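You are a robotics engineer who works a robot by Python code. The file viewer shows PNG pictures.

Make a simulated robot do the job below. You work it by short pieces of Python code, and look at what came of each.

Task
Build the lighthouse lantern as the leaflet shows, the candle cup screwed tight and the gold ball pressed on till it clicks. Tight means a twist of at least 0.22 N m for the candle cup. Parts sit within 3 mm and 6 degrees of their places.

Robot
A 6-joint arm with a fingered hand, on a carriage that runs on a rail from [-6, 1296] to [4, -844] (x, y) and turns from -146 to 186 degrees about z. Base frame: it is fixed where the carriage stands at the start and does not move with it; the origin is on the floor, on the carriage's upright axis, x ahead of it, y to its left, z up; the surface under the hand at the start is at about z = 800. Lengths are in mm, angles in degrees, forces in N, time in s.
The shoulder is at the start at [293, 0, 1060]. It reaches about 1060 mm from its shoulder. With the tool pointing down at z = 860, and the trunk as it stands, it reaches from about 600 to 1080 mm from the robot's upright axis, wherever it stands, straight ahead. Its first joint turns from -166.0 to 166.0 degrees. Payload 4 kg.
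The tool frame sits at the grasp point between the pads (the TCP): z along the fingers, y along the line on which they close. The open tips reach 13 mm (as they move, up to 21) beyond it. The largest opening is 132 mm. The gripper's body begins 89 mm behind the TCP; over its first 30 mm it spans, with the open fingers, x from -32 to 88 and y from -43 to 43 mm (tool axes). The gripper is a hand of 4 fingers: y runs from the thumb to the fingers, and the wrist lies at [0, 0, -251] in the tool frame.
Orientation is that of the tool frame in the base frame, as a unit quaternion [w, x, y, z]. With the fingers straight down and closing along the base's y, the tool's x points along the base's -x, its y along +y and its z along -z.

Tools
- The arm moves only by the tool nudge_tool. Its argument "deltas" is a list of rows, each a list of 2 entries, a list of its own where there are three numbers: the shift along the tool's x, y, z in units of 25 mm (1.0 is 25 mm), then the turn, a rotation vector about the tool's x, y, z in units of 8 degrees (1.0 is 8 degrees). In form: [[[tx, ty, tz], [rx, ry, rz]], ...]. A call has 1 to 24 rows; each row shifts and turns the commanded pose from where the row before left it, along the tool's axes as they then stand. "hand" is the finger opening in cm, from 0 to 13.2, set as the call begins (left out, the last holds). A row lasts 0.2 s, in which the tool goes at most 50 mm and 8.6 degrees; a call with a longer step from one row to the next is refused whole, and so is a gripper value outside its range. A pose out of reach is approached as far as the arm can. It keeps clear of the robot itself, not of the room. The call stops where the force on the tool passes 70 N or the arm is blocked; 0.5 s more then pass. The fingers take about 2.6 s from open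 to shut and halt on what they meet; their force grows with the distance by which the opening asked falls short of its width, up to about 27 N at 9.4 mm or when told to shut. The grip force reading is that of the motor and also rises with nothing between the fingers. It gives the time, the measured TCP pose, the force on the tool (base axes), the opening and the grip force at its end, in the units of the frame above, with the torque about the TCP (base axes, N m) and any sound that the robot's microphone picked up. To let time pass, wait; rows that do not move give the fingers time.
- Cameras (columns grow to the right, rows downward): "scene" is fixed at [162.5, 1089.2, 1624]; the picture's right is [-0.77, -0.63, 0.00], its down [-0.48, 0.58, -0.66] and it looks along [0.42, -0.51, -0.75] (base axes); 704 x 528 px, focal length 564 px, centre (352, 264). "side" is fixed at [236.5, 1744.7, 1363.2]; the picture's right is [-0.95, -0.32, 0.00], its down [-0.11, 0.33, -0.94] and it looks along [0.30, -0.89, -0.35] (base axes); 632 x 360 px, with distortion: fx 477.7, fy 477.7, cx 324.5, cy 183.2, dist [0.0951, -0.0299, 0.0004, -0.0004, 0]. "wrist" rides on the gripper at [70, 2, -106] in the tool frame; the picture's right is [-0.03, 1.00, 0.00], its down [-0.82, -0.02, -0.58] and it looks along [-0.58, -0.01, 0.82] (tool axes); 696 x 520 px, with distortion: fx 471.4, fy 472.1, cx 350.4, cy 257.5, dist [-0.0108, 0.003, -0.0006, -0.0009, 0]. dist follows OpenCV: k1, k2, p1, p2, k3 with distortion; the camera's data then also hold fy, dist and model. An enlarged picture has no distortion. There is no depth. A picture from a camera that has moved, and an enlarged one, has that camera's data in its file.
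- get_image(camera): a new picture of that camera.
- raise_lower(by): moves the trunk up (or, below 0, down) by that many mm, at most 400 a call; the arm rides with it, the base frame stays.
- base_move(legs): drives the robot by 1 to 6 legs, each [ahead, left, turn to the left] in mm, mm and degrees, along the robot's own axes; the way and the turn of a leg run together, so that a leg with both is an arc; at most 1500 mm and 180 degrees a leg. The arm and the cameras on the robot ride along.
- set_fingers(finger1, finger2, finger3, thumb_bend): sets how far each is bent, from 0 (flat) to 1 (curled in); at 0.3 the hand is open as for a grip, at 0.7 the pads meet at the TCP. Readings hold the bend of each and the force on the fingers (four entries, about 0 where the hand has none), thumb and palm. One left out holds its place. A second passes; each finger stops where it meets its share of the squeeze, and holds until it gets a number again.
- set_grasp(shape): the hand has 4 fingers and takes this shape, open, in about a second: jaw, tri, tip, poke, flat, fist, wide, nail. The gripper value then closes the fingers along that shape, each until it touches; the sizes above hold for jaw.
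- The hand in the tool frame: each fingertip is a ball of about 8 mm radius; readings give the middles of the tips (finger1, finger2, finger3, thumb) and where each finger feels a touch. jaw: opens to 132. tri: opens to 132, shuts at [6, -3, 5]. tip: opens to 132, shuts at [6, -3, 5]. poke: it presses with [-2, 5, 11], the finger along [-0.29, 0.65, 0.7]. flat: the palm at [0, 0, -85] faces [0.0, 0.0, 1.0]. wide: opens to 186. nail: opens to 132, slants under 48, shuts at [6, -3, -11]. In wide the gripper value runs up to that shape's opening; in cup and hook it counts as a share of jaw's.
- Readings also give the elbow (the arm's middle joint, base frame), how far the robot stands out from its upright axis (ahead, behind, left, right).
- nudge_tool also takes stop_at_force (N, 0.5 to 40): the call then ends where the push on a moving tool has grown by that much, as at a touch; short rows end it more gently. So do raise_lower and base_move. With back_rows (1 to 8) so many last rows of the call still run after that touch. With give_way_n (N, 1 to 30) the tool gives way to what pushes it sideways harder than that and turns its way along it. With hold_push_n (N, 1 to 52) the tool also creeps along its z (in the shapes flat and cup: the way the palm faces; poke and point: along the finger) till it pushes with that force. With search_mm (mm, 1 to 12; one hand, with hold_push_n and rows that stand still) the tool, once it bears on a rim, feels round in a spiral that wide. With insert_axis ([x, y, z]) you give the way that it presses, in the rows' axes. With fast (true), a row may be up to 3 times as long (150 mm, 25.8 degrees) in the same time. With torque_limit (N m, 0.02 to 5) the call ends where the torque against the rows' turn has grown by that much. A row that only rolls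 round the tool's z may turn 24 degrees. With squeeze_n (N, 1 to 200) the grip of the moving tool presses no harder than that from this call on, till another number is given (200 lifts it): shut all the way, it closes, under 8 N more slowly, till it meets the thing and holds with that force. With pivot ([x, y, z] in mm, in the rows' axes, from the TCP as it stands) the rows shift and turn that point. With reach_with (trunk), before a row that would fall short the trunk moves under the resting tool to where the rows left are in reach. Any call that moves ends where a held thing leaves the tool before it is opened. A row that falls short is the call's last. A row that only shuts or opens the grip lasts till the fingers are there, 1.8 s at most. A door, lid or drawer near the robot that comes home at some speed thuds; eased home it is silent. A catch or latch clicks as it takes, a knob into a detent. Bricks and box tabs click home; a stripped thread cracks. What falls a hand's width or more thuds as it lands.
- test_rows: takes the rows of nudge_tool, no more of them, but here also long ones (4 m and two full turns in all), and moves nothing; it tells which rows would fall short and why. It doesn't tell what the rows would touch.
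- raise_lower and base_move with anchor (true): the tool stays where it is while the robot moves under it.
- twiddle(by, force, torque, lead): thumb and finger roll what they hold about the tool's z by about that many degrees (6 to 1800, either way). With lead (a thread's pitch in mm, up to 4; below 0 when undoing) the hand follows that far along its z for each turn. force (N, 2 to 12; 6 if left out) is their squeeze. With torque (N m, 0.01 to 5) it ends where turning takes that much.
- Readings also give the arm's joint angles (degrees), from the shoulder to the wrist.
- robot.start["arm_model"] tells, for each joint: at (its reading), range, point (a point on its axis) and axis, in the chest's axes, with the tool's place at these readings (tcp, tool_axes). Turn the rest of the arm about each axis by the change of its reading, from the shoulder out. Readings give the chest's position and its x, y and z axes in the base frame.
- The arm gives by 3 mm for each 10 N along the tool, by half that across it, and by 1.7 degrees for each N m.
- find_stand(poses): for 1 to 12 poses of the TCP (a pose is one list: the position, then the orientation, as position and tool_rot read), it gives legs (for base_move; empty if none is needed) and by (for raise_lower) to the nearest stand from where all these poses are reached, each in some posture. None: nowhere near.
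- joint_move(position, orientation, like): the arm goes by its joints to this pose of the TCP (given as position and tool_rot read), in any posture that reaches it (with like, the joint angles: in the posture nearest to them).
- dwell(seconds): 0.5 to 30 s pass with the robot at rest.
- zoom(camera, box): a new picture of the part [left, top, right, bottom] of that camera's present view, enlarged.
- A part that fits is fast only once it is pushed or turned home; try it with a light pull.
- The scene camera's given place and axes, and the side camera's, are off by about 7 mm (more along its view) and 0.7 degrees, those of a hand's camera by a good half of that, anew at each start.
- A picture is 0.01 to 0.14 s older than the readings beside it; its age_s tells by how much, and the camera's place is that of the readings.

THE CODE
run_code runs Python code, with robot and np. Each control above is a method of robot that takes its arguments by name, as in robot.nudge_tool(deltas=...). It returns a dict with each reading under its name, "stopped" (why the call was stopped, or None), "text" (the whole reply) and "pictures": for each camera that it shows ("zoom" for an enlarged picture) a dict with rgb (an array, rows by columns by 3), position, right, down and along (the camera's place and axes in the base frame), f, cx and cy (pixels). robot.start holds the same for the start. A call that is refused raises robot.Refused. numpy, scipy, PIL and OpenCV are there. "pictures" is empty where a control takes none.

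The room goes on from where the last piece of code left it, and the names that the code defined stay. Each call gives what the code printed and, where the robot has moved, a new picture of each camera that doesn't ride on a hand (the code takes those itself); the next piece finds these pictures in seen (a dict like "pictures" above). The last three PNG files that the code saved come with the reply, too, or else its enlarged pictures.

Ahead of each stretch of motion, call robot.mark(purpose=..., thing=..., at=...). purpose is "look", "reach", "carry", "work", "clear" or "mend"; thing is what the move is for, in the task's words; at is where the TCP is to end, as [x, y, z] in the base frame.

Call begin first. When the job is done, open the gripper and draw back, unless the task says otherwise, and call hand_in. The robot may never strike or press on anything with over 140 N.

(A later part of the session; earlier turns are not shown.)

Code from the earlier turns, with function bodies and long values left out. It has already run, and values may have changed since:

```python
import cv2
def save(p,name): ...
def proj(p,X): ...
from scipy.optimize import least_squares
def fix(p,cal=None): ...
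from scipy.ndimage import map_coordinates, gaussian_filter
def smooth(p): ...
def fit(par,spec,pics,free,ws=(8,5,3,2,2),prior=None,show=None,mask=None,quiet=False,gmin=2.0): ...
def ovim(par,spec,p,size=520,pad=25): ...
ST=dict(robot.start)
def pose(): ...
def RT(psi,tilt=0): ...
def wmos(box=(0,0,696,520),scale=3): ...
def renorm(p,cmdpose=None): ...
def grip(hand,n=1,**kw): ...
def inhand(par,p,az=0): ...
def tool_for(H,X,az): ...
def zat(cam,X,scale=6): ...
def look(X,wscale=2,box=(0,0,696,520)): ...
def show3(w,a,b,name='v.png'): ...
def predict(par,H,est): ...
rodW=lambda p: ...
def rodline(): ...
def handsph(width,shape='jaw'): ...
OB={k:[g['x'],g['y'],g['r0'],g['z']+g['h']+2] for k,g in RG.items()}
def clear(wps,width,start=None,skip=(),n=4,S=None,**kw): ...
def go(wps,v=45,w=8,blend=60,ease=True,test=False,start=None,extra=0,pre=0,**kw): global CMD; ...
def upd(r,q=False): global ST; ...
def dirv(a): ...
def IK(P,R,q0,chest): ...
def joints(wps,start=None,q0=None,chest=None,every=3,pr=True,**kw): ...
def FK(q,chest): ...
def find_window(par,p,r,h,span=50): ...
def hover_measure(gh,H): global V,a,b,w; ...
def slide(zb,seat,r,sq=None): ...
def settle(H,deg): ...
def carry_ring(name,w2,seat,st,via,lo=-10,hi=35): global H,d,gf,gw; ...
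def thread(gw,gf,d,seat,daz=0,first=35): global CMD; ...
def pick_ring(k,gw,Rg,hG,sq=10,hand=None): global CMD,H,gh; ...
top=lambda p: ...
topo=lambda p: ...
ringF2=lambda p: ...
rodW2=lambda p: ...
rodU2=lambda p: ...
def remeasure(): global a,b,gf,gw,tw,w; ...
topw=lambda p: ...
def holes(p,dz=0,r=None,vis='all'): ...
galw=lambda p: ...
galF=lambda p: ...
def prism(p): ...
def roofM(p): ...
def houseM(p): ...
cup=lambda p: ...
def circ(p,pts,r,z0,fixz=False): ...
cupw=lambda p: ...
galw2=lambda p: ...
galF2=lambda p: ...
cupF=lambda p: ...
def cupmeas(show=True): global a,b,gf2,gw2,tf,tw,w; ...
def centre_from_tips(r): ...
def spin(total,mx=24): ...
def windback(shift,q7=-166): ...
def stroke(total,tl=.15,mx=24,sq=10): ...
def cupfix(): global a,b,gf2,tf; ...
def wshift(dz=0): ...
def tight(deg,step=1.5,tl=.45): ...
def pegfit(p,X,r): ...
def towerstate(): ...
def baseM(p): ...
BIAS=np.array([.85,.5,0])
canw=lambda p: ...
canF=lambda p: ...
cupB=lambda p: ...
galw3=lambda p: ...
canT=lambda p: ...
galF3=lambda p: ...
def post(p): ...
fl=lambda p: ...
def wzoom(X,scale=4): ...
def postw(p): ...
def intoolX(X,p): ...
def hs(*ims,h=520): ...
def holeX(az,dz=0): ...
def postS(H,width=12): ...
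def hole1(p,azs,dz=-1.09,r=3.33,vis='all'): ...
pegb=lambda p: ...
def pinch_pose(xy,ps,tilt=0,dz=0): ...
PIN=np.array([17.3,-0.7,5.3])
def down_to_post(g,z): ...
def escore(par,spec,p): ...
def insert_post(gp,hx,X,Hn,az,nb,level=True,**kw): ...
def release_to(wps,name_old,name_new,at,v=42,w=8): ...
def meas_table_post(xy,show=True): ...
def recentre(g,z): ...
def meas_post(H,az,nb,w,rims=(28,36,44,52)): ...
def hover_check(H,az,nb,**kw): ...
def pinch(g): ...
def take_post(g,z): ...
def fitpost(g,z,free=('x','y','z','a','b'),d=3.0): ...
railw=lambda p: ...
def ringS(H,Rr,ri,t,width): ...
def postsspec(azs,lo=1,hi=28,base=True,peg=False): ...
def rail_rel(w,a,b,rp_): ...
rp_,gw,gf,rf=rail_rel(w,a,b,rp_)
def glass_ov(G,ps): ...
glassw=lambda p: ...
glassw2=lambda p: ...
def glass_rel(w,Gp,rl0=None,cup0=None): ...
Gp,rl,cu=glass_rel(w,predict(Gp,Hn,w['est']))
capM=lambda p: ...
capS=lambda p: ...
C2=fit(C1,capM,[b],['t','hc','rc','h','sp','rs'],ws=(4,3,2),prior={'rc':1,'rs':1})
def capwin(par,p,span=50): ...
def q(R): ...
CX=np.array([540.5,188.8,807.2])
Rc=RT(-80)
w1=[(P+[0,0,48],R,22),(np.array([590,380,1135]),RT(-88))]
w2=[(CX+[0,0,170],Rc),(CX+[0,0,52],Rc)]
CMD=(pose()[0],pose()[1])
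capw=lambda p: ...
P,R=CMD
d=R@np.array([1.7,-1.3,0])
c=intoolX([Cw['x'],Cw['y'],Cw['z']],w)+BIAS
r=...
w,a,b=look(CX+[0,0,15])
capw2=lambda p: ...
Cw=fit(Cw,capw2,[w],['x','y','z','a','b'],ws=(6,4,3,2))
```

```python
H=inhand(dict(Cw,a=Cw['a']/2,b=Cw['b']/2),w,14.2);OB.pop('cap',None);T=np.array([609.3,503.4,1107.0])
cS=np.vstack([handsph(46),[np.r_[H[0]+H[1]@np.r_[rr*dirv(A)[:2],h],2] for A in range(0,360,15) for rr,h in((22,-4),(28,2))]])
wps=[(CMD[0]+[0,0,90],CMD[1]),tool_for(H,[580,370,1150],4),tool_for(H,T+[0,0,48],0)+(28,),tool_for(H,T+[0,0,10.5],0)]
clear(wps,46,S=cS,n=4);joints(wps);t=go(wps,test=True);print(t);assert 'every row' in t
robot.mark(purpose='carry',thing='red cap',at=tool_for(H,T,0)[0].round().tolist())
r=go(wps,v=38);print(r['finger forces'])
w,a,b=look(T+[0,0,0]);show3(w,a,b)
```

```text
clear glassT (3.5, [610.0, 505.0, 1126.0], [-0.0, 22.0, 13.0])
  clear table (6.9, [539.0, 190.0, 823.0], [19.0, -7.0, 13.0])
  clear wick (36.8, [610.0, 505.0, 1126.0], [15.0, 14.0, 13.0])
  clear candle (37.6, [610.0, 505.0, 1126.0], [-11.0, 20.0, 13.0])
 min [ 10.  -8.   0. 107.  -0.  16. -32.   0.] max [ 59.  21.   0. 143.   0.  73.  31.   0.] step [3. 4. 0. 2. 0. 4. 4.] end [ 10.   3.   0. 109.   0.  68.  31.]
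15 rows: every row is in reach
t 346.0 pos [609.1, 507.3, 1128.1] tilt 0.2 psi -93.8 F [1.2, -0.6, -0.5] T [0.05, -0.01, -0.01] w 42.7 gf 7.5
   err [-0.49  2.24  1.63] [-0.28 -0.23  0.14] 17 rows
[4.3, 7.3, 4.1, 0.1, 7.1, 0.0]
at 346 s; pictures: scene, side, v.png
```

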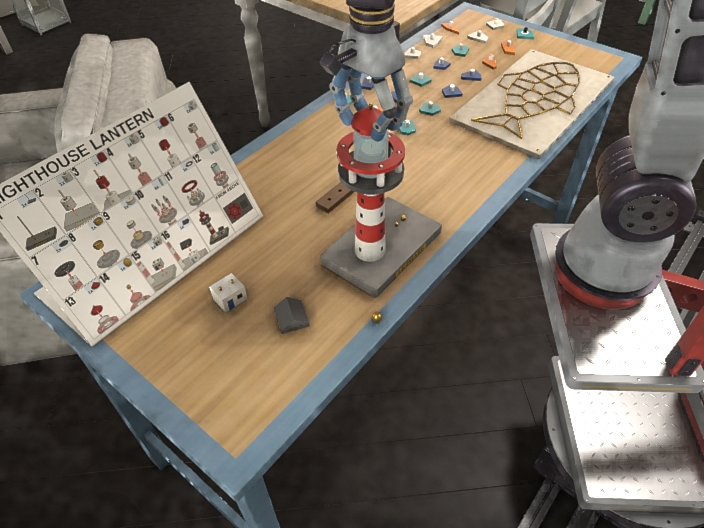

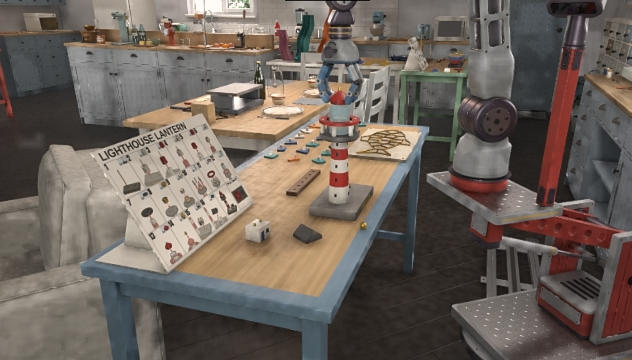

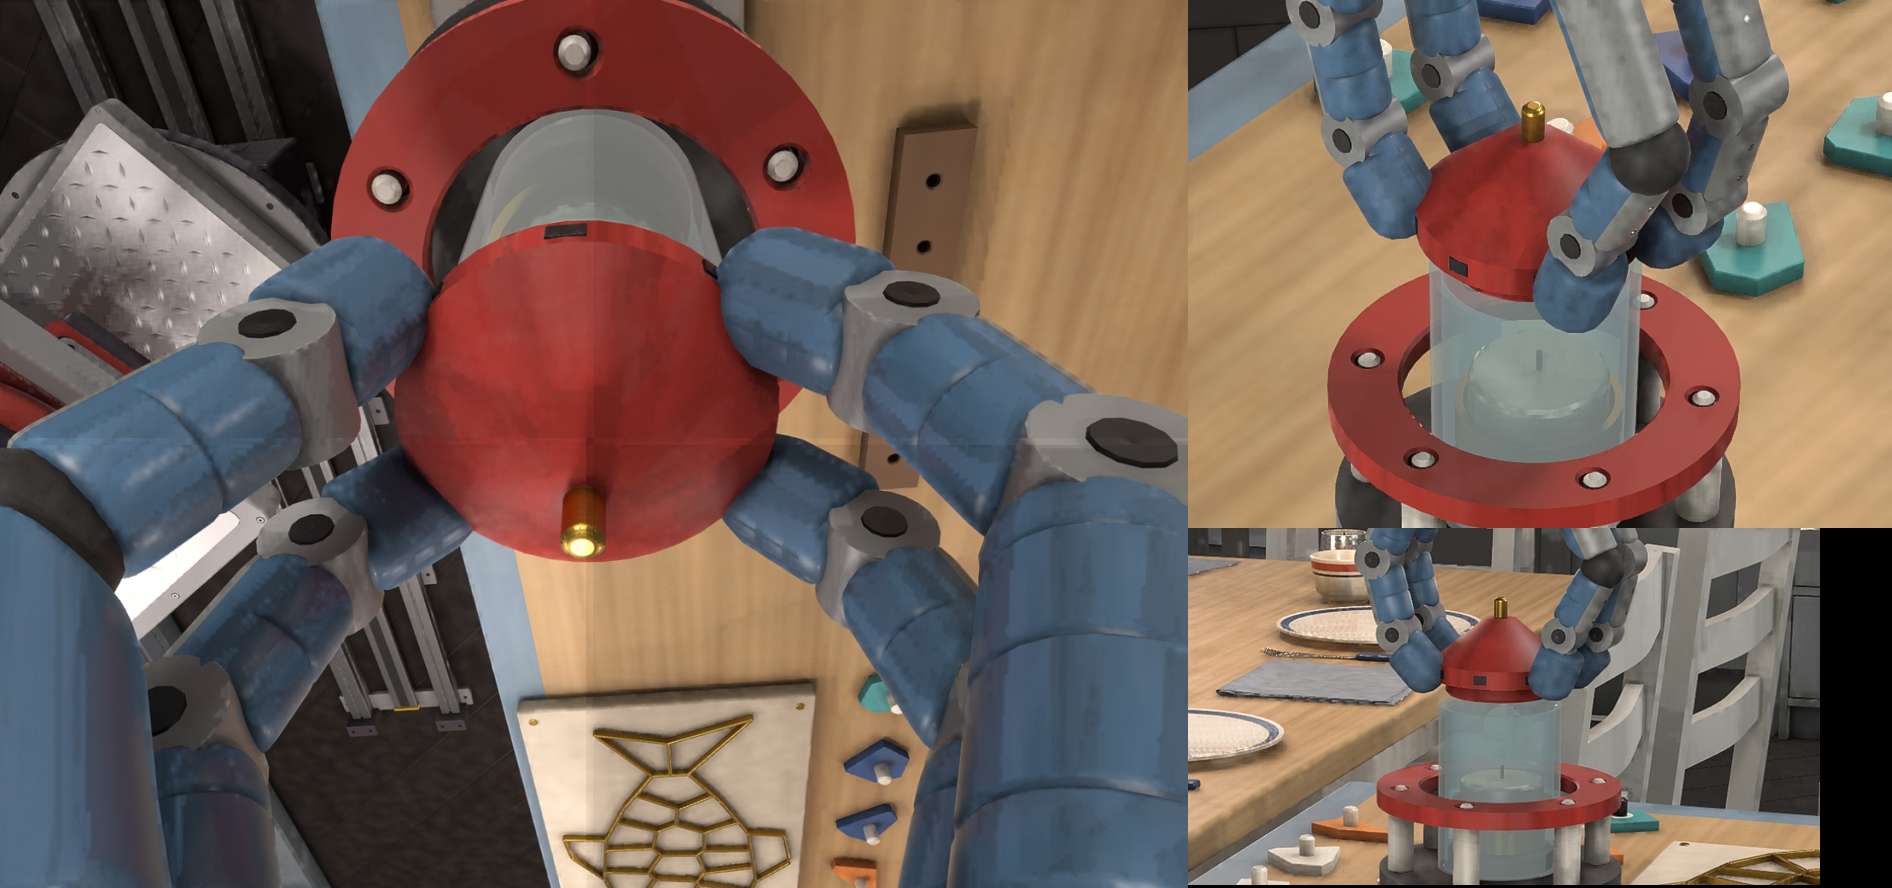

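```python
def cap_rel(w,a,b,Cp):
    Cp=fit(Cp,capw2,[w],['x','y','z','a','b'],ws=(5,3,2))
    rsp=lambda p:[('c',0,p['R'],(-70,70)),('c',-.7,p['ri'],(-55,55))]+[('c',0,4.75,'all',*(46*dirv(p['ph']+60*i)[:2])) for i in (0,1,2)]
    rl=fit(dict(rp_,x=609.6,y=503.3,z=1070,a=0,b=0),rsp,[w],['x','y'],ws=(24,16,10),quiet=True);rl=fit(rl,rsp,[w],['x','y','z','ph'],ws=(6,4,3,2))
    gsp=lambda p:[('s',8,p['R'],58,p['R'])]
    gl=fit(dict(Gp,x=rl['x']-.5,y=rl['y'],z=rl['z']-38,a=0,b=0),gsp,[w],['x'],ws=(5,3,2))
    print('WRIST rail-cap',np.array([rl[k]-Cp[k] for k in 'xyz']),'glass-cap x',gl['x']-Cp['x'])
    gs=lambda p:[('s',45,p['R'],68,p['R'])];cs=lambda p:[('c',0,p['R'],(-60,0)),('c',p['t'],p['R'],(-60,0)),('s',p['hc']+1,3,p['h']-1.2,3),('c',p['h'],1.8,(120,240))]
    Gf=fit(dict(Gp,x=610.3,y=503.3,z=1032,a=0,b=0),gs,[a,b],['x','y'],ws=(5,3,2));Cf=fit(dict(Cp,x=Cp['x']+1,z=Cp['z']+1),cs,[a,b],['x','y','z'],ws=(6,4,3,2))
    print('FIXED glass-cap',Gf['x']-Cf['x'],Gf['y']-Cf['y'],1107-Cf['z'])
    save(np.vstack([hs(ovim(Cp,capw2,w,size=600),ovim(rl,rsp,w,size=600),ovim(gl,gsp,w,size=600),h=600),hs(ovim(Cf,cs,a,size=450),ovim(Cf,cs,b,size=450),ovim(Gf,gs,a,size=450),ovim(Gf,gs,b,size=450),h=450)]),'o.png');return Cp,rl,Cf,Gf
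Cp,rl,Cf,Gf=cap_rel(w,a,b,predict(Cw,H,w['est']))
```

```text
{'x': 609.16, 'y': 504.89, 'z': 1117.93, 'a': -0.31, 'b': -0.27} med 0.22 n [70]
{'x': 609.68, 'y': 502.67, 'z': 1068.87, 'ph': 26.4} med 0.21 n [49]
{'x': 609.22} med 0.33 n [24]
WRIST rail-cap [  0.52  -2.21 -49.06] glass-cap x 0.06608588016649719
{'x': 611.69, 'y': 502.32} med 0.27 n [24, 24]
{'x': 611.94, 'y': 503.94, 'z': 1117.73} med 0.3 n [45, 42]
FIXED glass-cap -0.2510298260191348 -1.6237109484156917 -10.727630083399163
at 346 s; pictures: o.png
```

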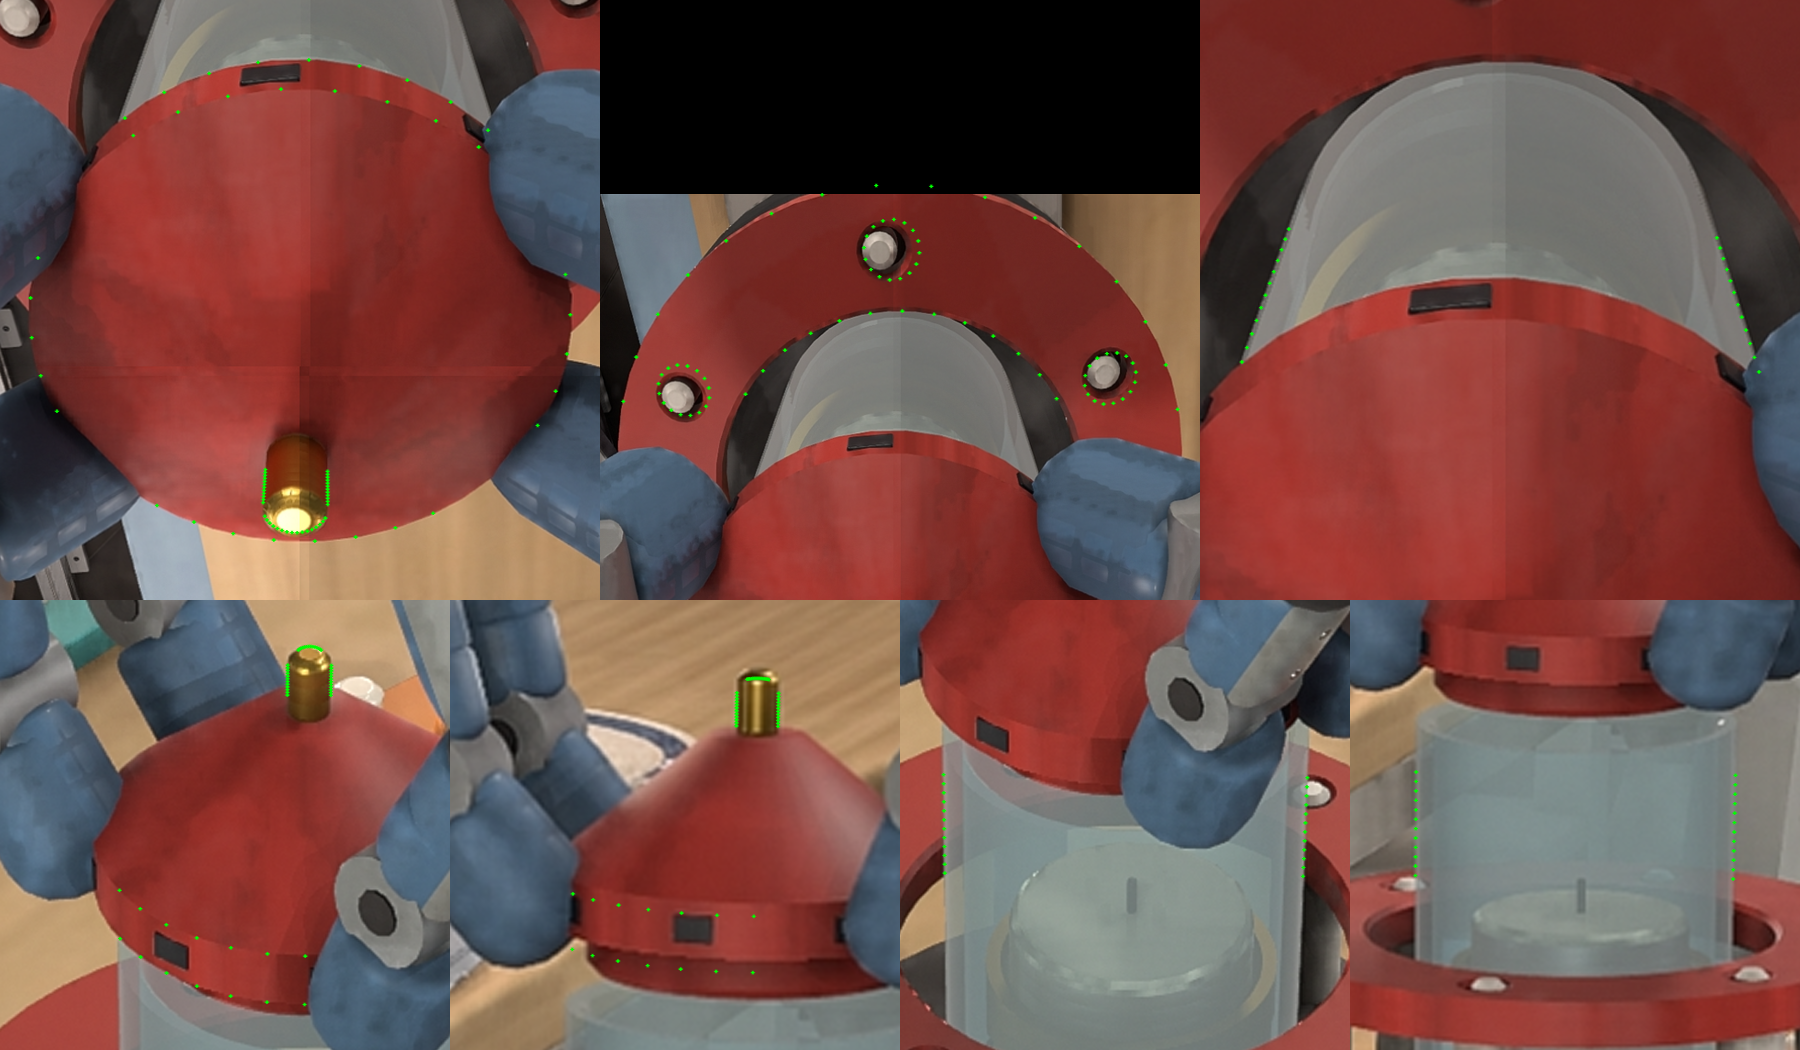

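```python
Hn=inhand(Cp,w);P,R=CMD;d=np.array([0.0,-1.9,0])
r=go([(P+d+[0,0,-3],R,1),(P+d+[0,0,-14.5],R)],v=3,ease=False,stop_at_force=3);print(r['finger forces'])
w,a,b=look(T);show3(w,a,b);rp_['ph']=28.0
Cp,rl,Cf,Gf=cap_rel(w,a,b,predict(Cp,Hn,w['est']))
```

```text
t 347.7 pos [609.6, 503.4, 1116.2] tilt 0.2 psi -93.8 F [-0.1, -0.4, 1.7] T [-0.03, 0.01, -0.01] w 42.7 gf 7.7
    ["stopped in row 5: the force on the tool changed by as much as was asked; the commanded pose now lies on the row's line, as far along as the tool got"]
[4.5, 7.8, 4.2, 0.0, 7.5, 0.1]
{'x': 609.38, 'y': 501.87, 'z': 1106.6, 'a': -0.57, 'b': 0.14} med 0.18 n [69]
{'x': 610.03, 'y': 502.65, 'z': 1070.38, 'ph': 28.02} med 0.17 n [64]
{'x': 609.57} med 0.17 n [22]
WRIST rail-cap [  0.65   0.79 -36.22] glass-cap x 0.18687698330131752
{'x': 611.7, 'y': 502.26} med 0.24 n [23, 22]
{'x': 611.6, 'y': 501.07, 'z': 1105.59} med 0.29 n [52, 41]
FIXED glass-cap 0.09963201413359002 1.1962441096583234 1.4083282425867765
at 348 s; pictures: scene, side, v.png, o.png
```

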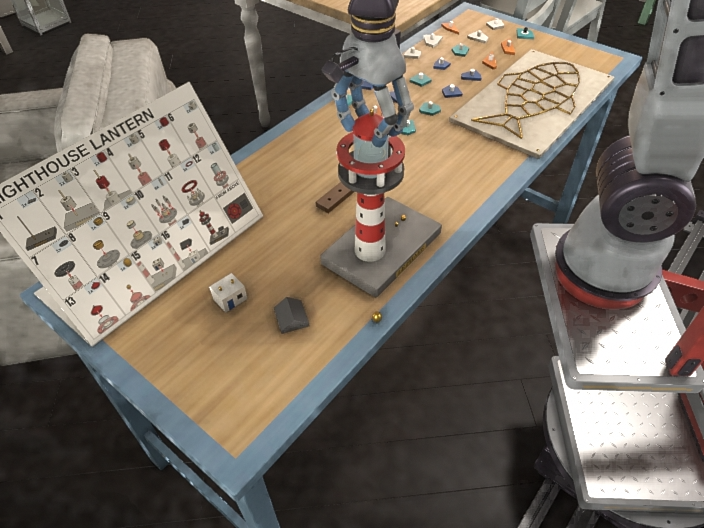

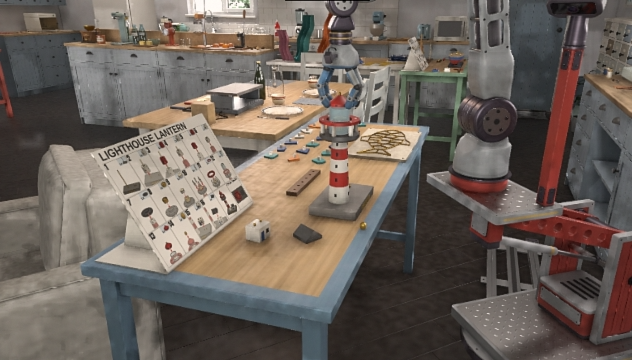

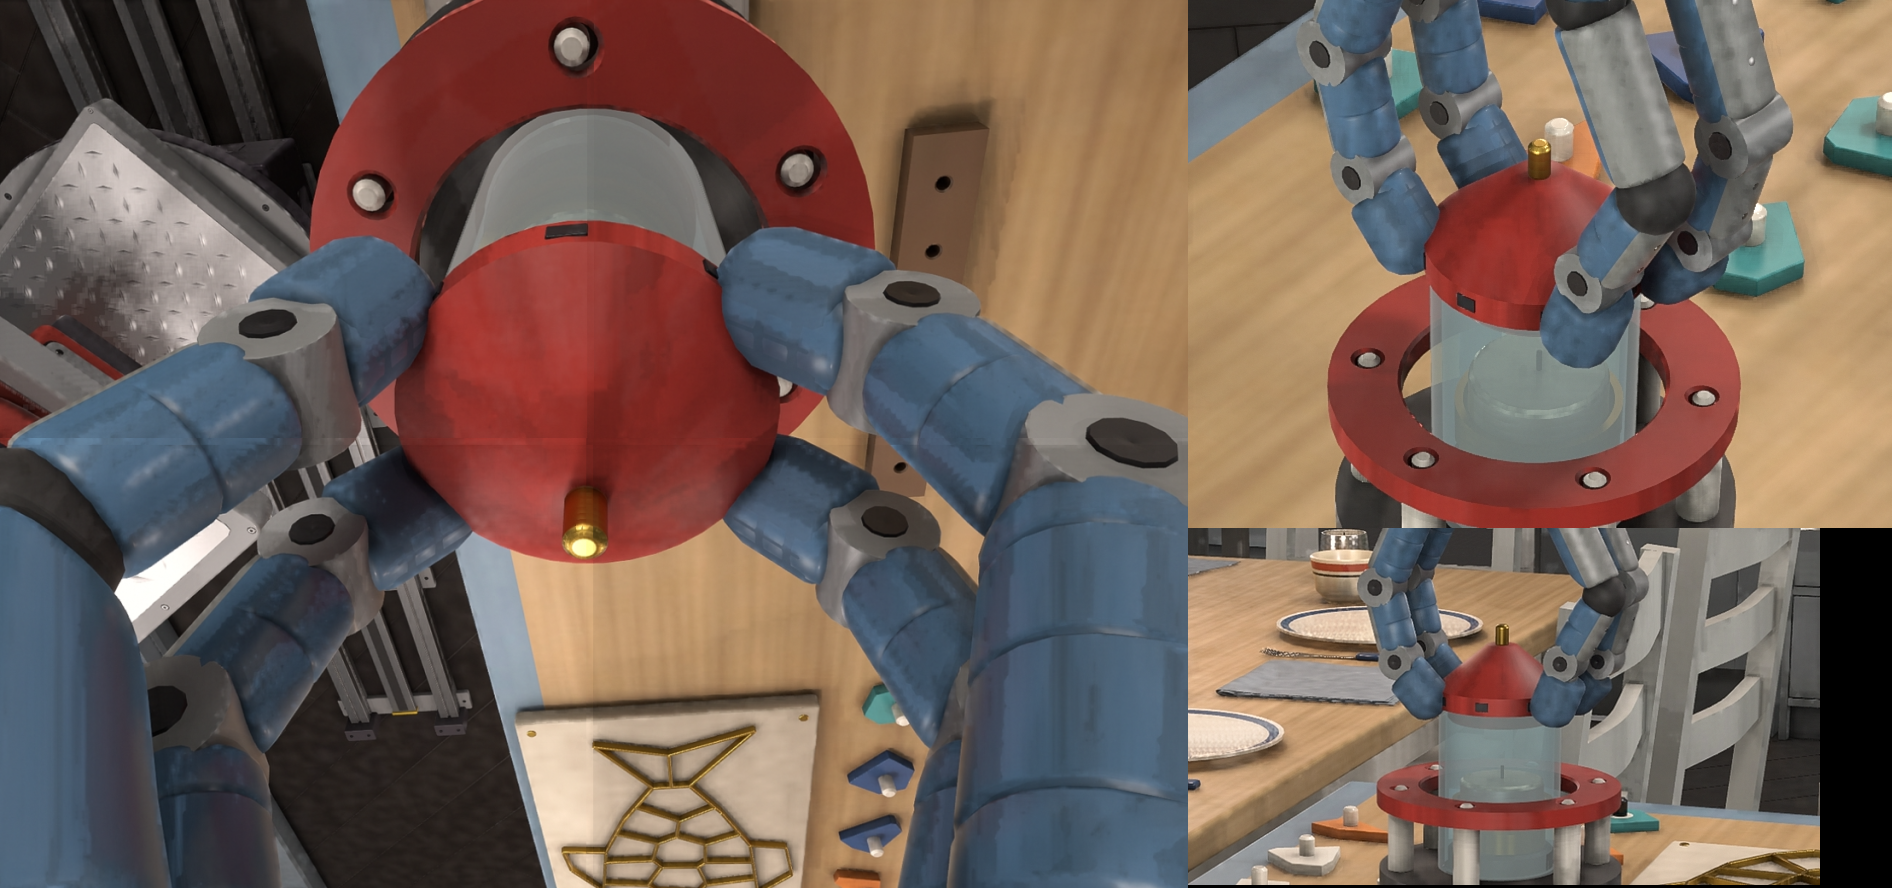

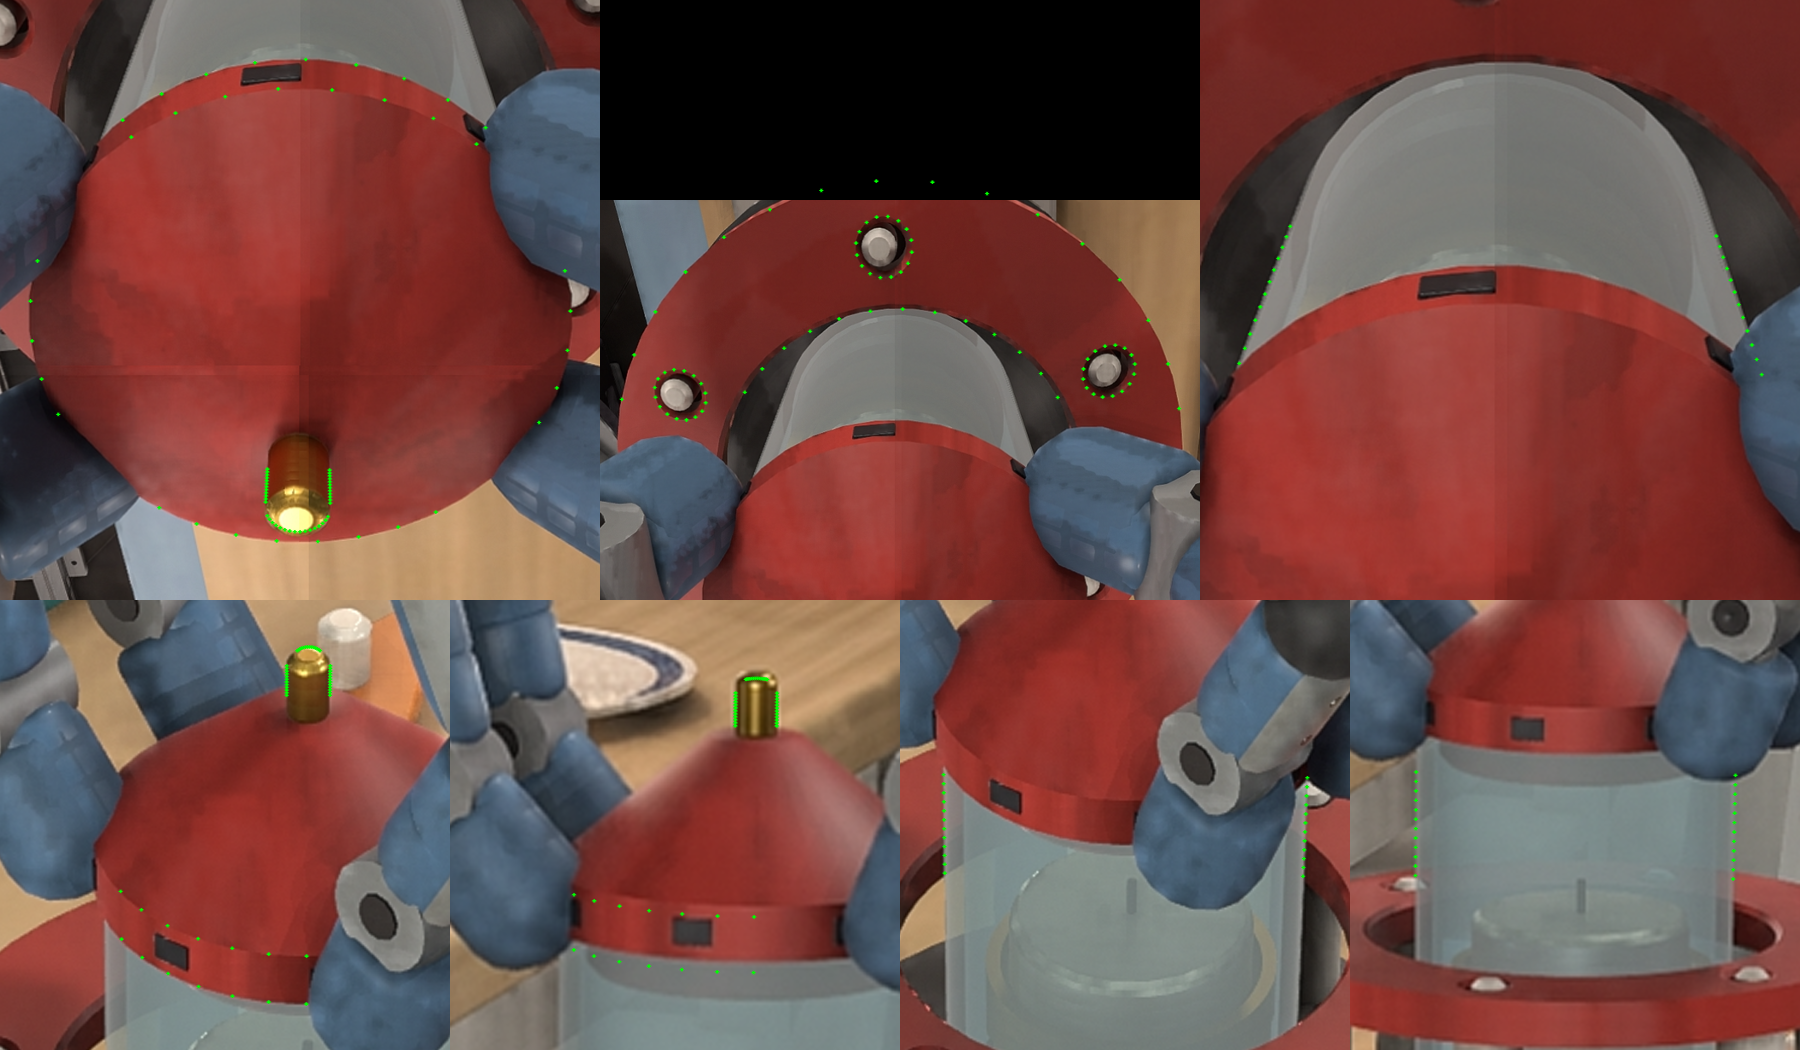

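```python
def sph_fit(p,X,R0,ws=(8,5,3,2),arcs=((-180,180),),fixR=False):
    f=fix(p) if 'cam' in p else p;c=np.array(X,float);cam=np.array(f['position']);im=smooth(p);Rr=R0
    th=np.radians(np.concatenate([np.arange(a,b,5) for a,b in arcs]))
    def pts(c,Rr):
        v=c-cam;D=np.linalg.norm(v);v/=D;e1=np.array(f['right'])-v*(v@f['right']);e1/=np.linalg.norm(e1);e2=np.cross(v,e1)
        return proj(f,c-v*Rr**2/D+Rr*np.sqrt(1-Rr**2/D**2)*(np.cos(th)[:,None]*e1+np.sin(th)[:,None]*e2))
    for w_ in ws:
        ww=w_*p.get('wk',1);uv=pts(c,Rr);nn=uv-proj(f,c);nn/=np.linalg.norm(nn,axis=1)[:,None];s=np.arange(-ww-1,ww+1.01,.25)
        qq=uv[:,None]+s[None,:,None]*nn[:,None];prof=np.stack([map_coordinates(im[...,k],[qq[...,1],qq[...,0]],order=1,mode='nearest') for k in range(3)],-1)
        g=np.linalg.norm(prof[:,8:]-prof[:,:-8],axis=-1);ss=s[4:-4];i=(g*np.exp(-.5*(ss/(1.2*ww))**2)).argmax(1);tg=uv+ss[i][:,None]*nn
        B=np.stack([f['right'],f['down'],(c-cam)/np.linalg.norm(c-cam)])
        def res(x):return ((pts(c+x[:2]@B[:2]+(x[2]*B[2] if fixR else 0),Rr+(0 if fixR else x[2]))-tg)*nn).sum(1)
        x=least_squares(res,np.zeros(3),loss='cauchy',f_scale=max(.7,w_/4)).x;c=c+x[:2]@B[:2]+(x[2]*B[2] if fixR else 0);Rr+=0 if fixR else x[2]
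    uv=pts(c,Rr);c0=proj(f,c);k=200/np.linalg.norm(uv-c0,axis=1).max();o=cv2.warpAffine(p['rgb'],np.array([[k,0,260-k*c0[0]],[0,k,260-k*c0[1]]]),(520,520),flags=cv2.INTER_CUBIC)
    for u in (uv-c0)*k+260:cv2.circle(o,(int(u[0]*16),int(u[1]*16)),20,(0,255,0),-1,cv2.LINE_AA,4)
    return c,Rr,o
a=zat('scene',[509,609,810]);b=zat('side',[509,609,810])
ca,Ra,oa=sph_fit(a,[509,609,810.5],9.3);cb,Rb,ob=sph_fit(b,[509,609,810.5],9.3);print(ca,Ra,cb,Rb)
save(hs(oa,ob),'o.png')
```

```text
[509.04 609.13 810.43] 9.071038258812594 [508.88 609.46 809.22] 9.60173792726817
at 348 s; pictures: o.png
```

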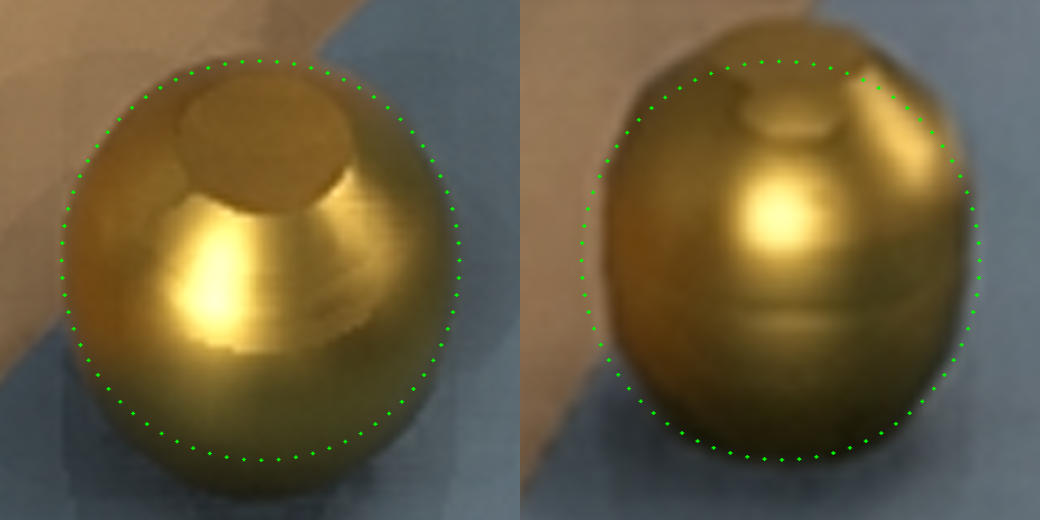

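```python
OB['capT']=[609.6,503.0,30,1116,1107];OB['capC']=[609.6,503.0,18,1128,1107];OB['capP']=[609.6,503.0,6,1144,1107]
OB['base3']=[550,562,9,830];OB['base4']=[550,540,9,830];OB['base5']=[575,562,9,830]
P,R=CMD;BX=np.array([509.0,609.1,801.0]);Rb=RT(-178)
def ball_pose(dz,Rb=Rb):return BX+[0,0,10.5+dz]-Rb@PIN,Rb
wps=[(P+[0,0,58],R,24),(np.array([515,615,1160]),RT(-140)),ball_pose(140),ball_pose(32)]
clear(wps,66,n=6);clear([ball_pose(0)],40,start=ball_pose(32),n=4,skip=('ball',));joints(wps);t=go(wps+[ball_pose(0)],test=True);print(t);assert 'every row' in t
robot.mark(purpose='clear',thing='red cap',at=np.round(wps[0][0]).tolist());grip(6.6)
robot.mark(purpose='reach',thing='gold ball',at=ball_pose(0)[0].round().tolist())
r=go(wps,v=42,w=8.3)
z=wzoom(BX+[0,0,10],4);a=zat('scene',T+[0,0,0]);b=zat('side',T+[0,0,0]);save(hs(z['rgb'],a['rgb'],b['rgb'],h=440),'v.png')
```

```text
clear capT (5.1, [610.0, 503.0, 1122.0], [-18.0, 41.0, 5.0])
  clear glassT (9.3, [610.0, 503.0, 1122.0], [18.0, -41.0, 5.0])
  clear capP (10.9, [575.0, 544.0, 1169.0], [-18.0, 41.0, 5.0])
  clear capC (17.1, [610.0, 503.0, 1134.0], [-18.0, 41.0, 5.0])
  clear base3 (23.7, [492.0, 608.0, 849.0], [18.0, 41.0, 5.0])
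  clear ball (29.4, [492.0, 608.0, 849.0], [18.0, -41.0, 5.0])
  clear table (1.3, [492.0, 608.0, 817.0], [18.0, 28.0, 5.0])
  clear base3 (20.6, [492.0, 608.0, 817.0], [18.0, 38.0, -17.0])
  clear base4 (30.1, [492.0, 608.0, 817.0], [18.0, 38.0, -17.0])
  clear base1 (41.4, [492.0, 608.0, 817.0], [18.0, 38.0, -17.0])
 min [-12.  -0.   0. 105.   0.  23.  30.   0.] max [ 10.  24.   0. 133.   0.  75. 137.   0.] step [2. 3. 0. 3. 0. 4. 6.] end [-12.  24.   0. 133.   0.  23. 137.]
17 rows: every row is in reach
t 349.1 pos [609.5, 503.4, 1115.9] tilt 0.2 psi -93.8 F [0.3, -0.4, 0.8] T [-0.01, -0.01, 0.0] w 65.4 gf 0.1
    ['mean force: [-0.02, -0.08, 0.55]']
    [0.0, 0.1, 0.1, 0.0, 0.0, 0.1] [[17.4, 40.4, 5.0], [-18.8, 40.8, 5.6], [-17.5, -41.0, 5.4], [17.9, -40.7, 4.5]]
t 352.7 pos [491.3, 607.6, 847.2] tilt 0.3 psi -177.8 F [-0.6, 0.4, 0.0] T [-0.02, -0.02, -0.02] w 65.6 gf 0.0
   err [-0.43 -0.2  -1.6 ] [-0.23 -0.23  0.18] 16 rows
at 353 s; pictures: scene, side, v.png
```

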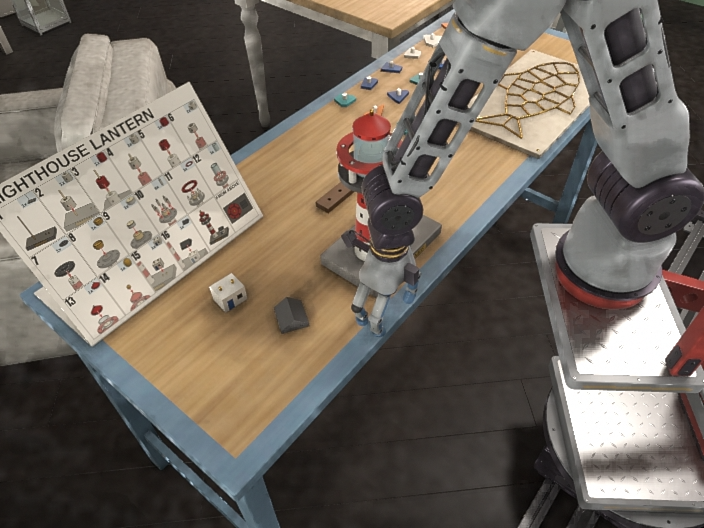

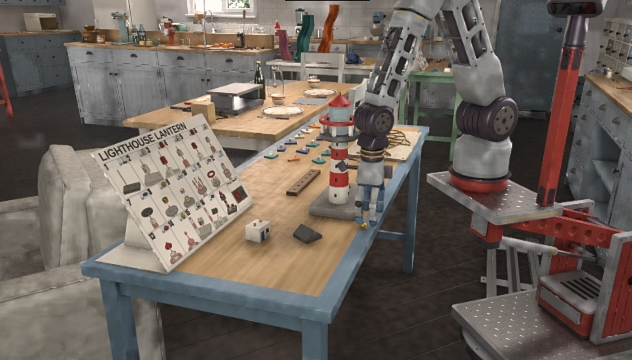

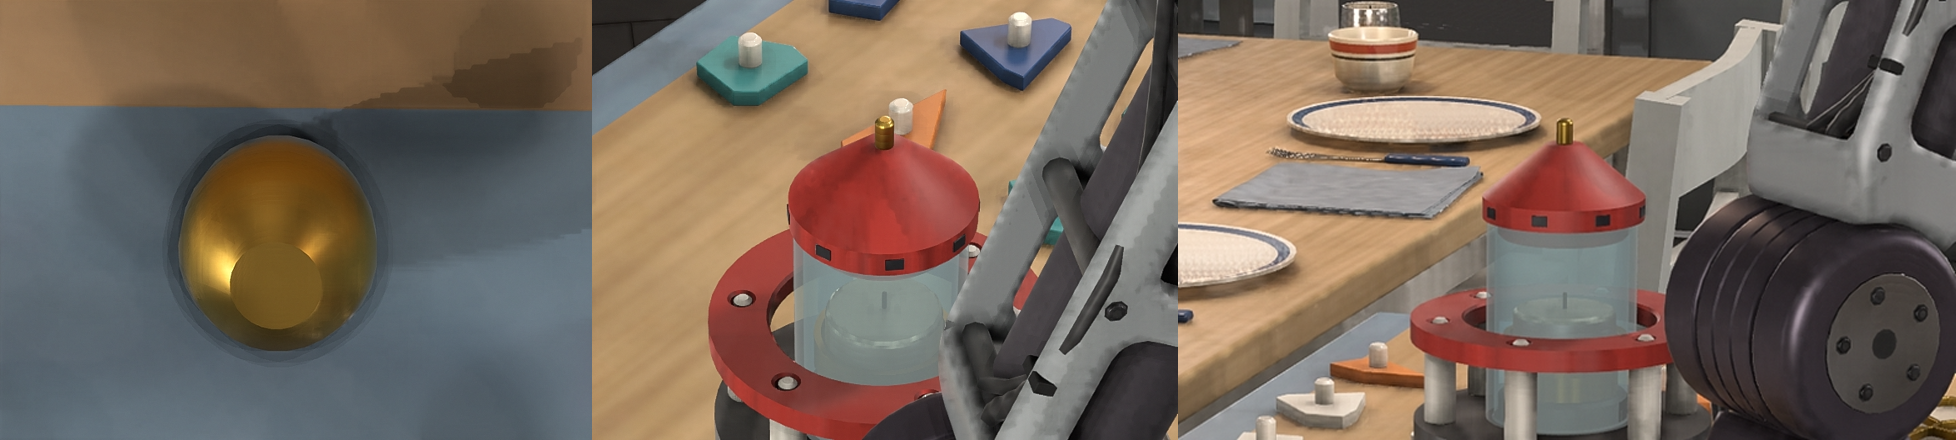

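```python
b=zat('side',[509,609,810])
f=fix(b);c0=proj(f,[509,609.1,801]);k=np.linalg.norm(proj(f,[509,609.1,811])-c0)/10
print(c0,k)
ballw=lambda p:[('c',p['h'],p['rt'],'all'),('c',p['h1'],p['R'],(-85,85)),('c',p['h2'],p['R'],(100,260))]
B0=dict(x=509,y=609.1,z=801.5,h=19,rt=4,R=9,h1=6,h2=12.5)
Bw=fit(B0,ballw,[z],['x','y'],ws=(24,16,10,6));Bw=fit(Bw,ballw,[z],['x','y','R','rt','h1','h2'],ws=(6,4,3,2))
print(intoolX([Bw['x'],Bw['y'],Bw['z']+10.5],z))
ub=b['rgb'][int(c0[1])-60:int(c0[1])+20,int(c0[0])-40:int(c0[0])+40]
save(hs(ovim(Bw,ballw,z,size=700),ub,h=700),'o.png')
```

```text
[315.93 197.3 ] 2.0175744781632274
{'x': 506.61, 'y': 610.68} med 0.4 n [74]
{'x': 506.62, 'y': 610.69, 'R': 8.46, 'rt': 4.0, 'h1': 4.21, 'h2': 13.71} med 0.16 n [69]
[14.75 -2.87 35.86]
at 353 s; pictures: o.png
```

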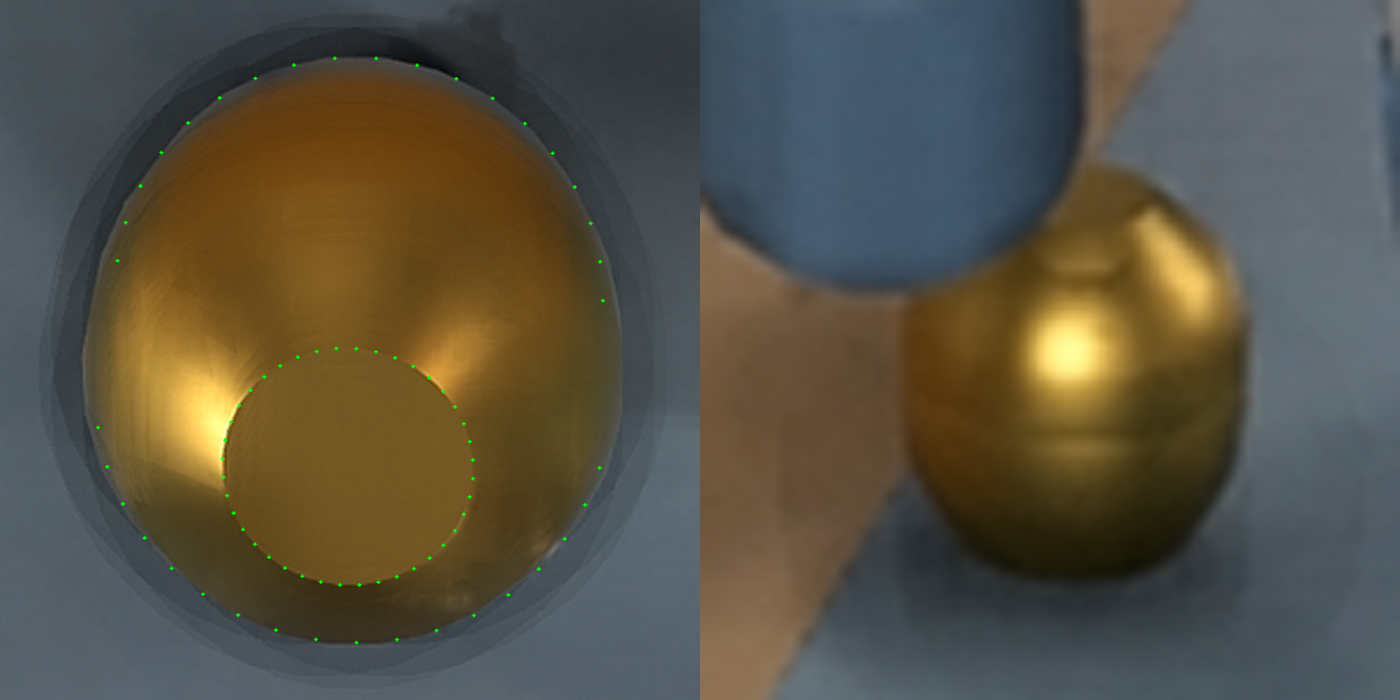

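```python
PINB=np.array([17.3,-0.5,5.0])
def ball_off(Bw,show=True):
    z=wzoom([Bw['x'],Bw['y'],Bw['z']+10],4);q_=fit(Bw,ballw,[z],['x','y'],ws=(24,16,10,6),quiet=True);q_=fit(q_,ballw,[z],['x','y','z'],ws=(6,4,3,2))
    d=intoolX([q_['x'],q_['y'],q_['z']+10.5],z)-PINB;print('off',d)
    if show:save(hs(z['rgb'],ovim(q_,ballw,z),zat('side',[509,609,815])['rgb'],h=480),'o.png')
    return q_,z,d
P,R=CMD;d=intoolX([Bw['x'],Bw['y'],Bw['z']+10.5],z)-PINB;dw=z['est'][1]@d+[0,0,0.3]
r=go([(P+[dw[0],dw[1],dw[2]*.4],R,8),(P+dw,R)],v=12,hand=3.3)
Bw,z,d=ball_off(Bw);print(r['fingertips'],r['finger forces'])
```

```text
t 354.2 pos [491.0, 611.5, 817.3] tilt 0.3 psi -177.8 F [-0.4, 0.0, 0.1] T [0.04, -0.02, 0.01] w 33.5 gf 0.0
   err [ 1.78  1.53 -0.93] [-0.23 -0.23  0.18] 5 rows
{'x': 505.99, 'y': 610.52, 'z': 801.88} med 0.28 n [69]
off [-1.29  1.98 -0.34]
[[18.1, 23.1, 3.9], [-18.0, 21.6, 4.9], [-18.4, -23.4, 4.2], [17.6, -23.3, 4.6]] [0.0, 0.0, 0.0, 0.0, 0.0, 0.0]
at 354 s; pictures: scene, side, o.png
```

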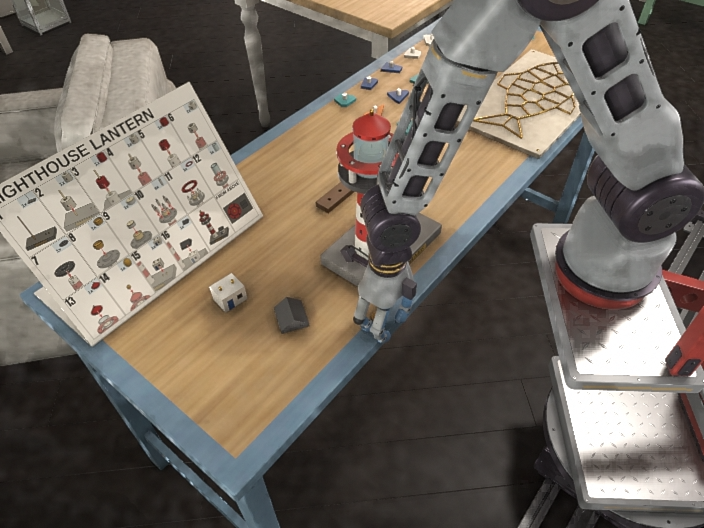

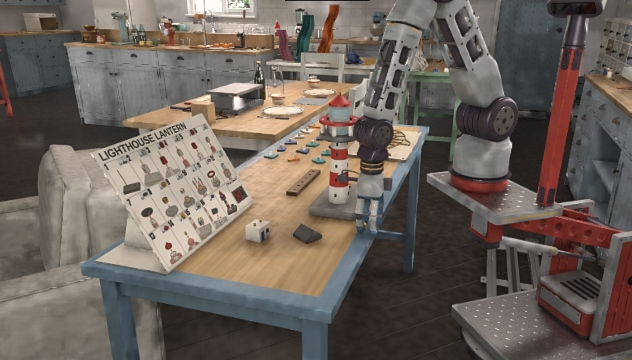

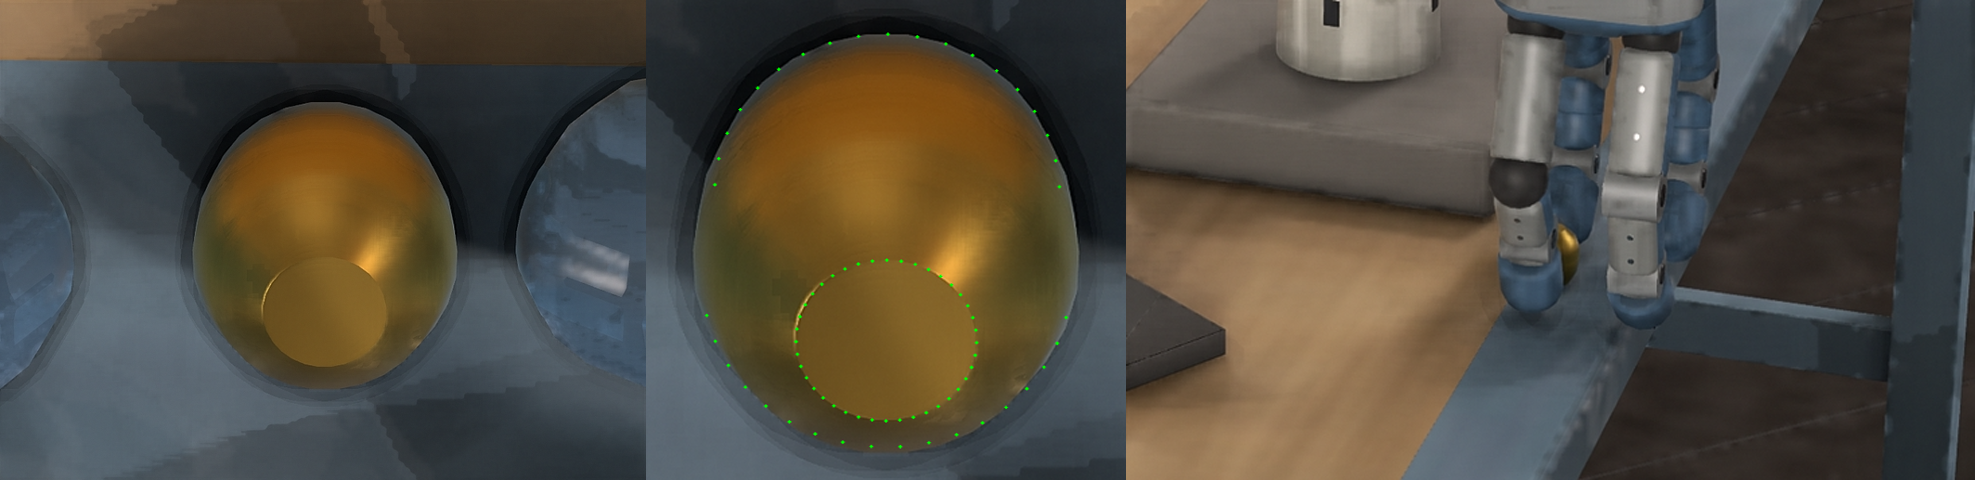

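```python
P,R=CMD;dw=z['est'][1]@(d*1.1)+[0,0,0.5]
r=go([(P+dw,R)],v=10)
Bw,z,d=ball_off(Bw)
if np.abs(d[:2]).max()<1.3:
    r=grip(0,squeeze_n=6);r=grip(0,squeeze_n=12);print(r.get('touch'))
    z=wzoom([Bw['x'],Bw['y'],Bw['z']+10],4)
    ballw2=lambda p:[('c',p['h'],p['rt'],'all'),('c',p['h1'],p['R'],(-55,55)),('c',p['h2'],p['R'],(130,230))]
    B2=fit(Bw,ballw2,[z],['x','y'],ws=(24,16,10,6));B2=fit(B2,ballw2,[z],['x','y','z','a','b'],ws=(8,6,4,3,2));print(intoolX([B2['x'],B2['y'],B2['z']],z))
    save(hs(z['rgb'],ovim(B2,ballw2,z),zat('side',[509,609,815])['rgb'],h=480),'o.png')
```

```text
t 354.8 pos [487.9, 607.4, 816.5] tilt 0.3 psi -177.8 F [0.6, -0.1, -0.4] T [0.01, 0.02, -0.01] w 32.4 gf 0.0
   err [ 0.01 -0.34 -2.6 ] [-0.23 -0.23  0.18] 1 rows
{'x': 506.27, 'y': 610.73, 'z': 801.31} med 0.2 n [65]
off [ 0.86 -1.47  0.95]
at 355 s; pictures: scene, side, o.png
```

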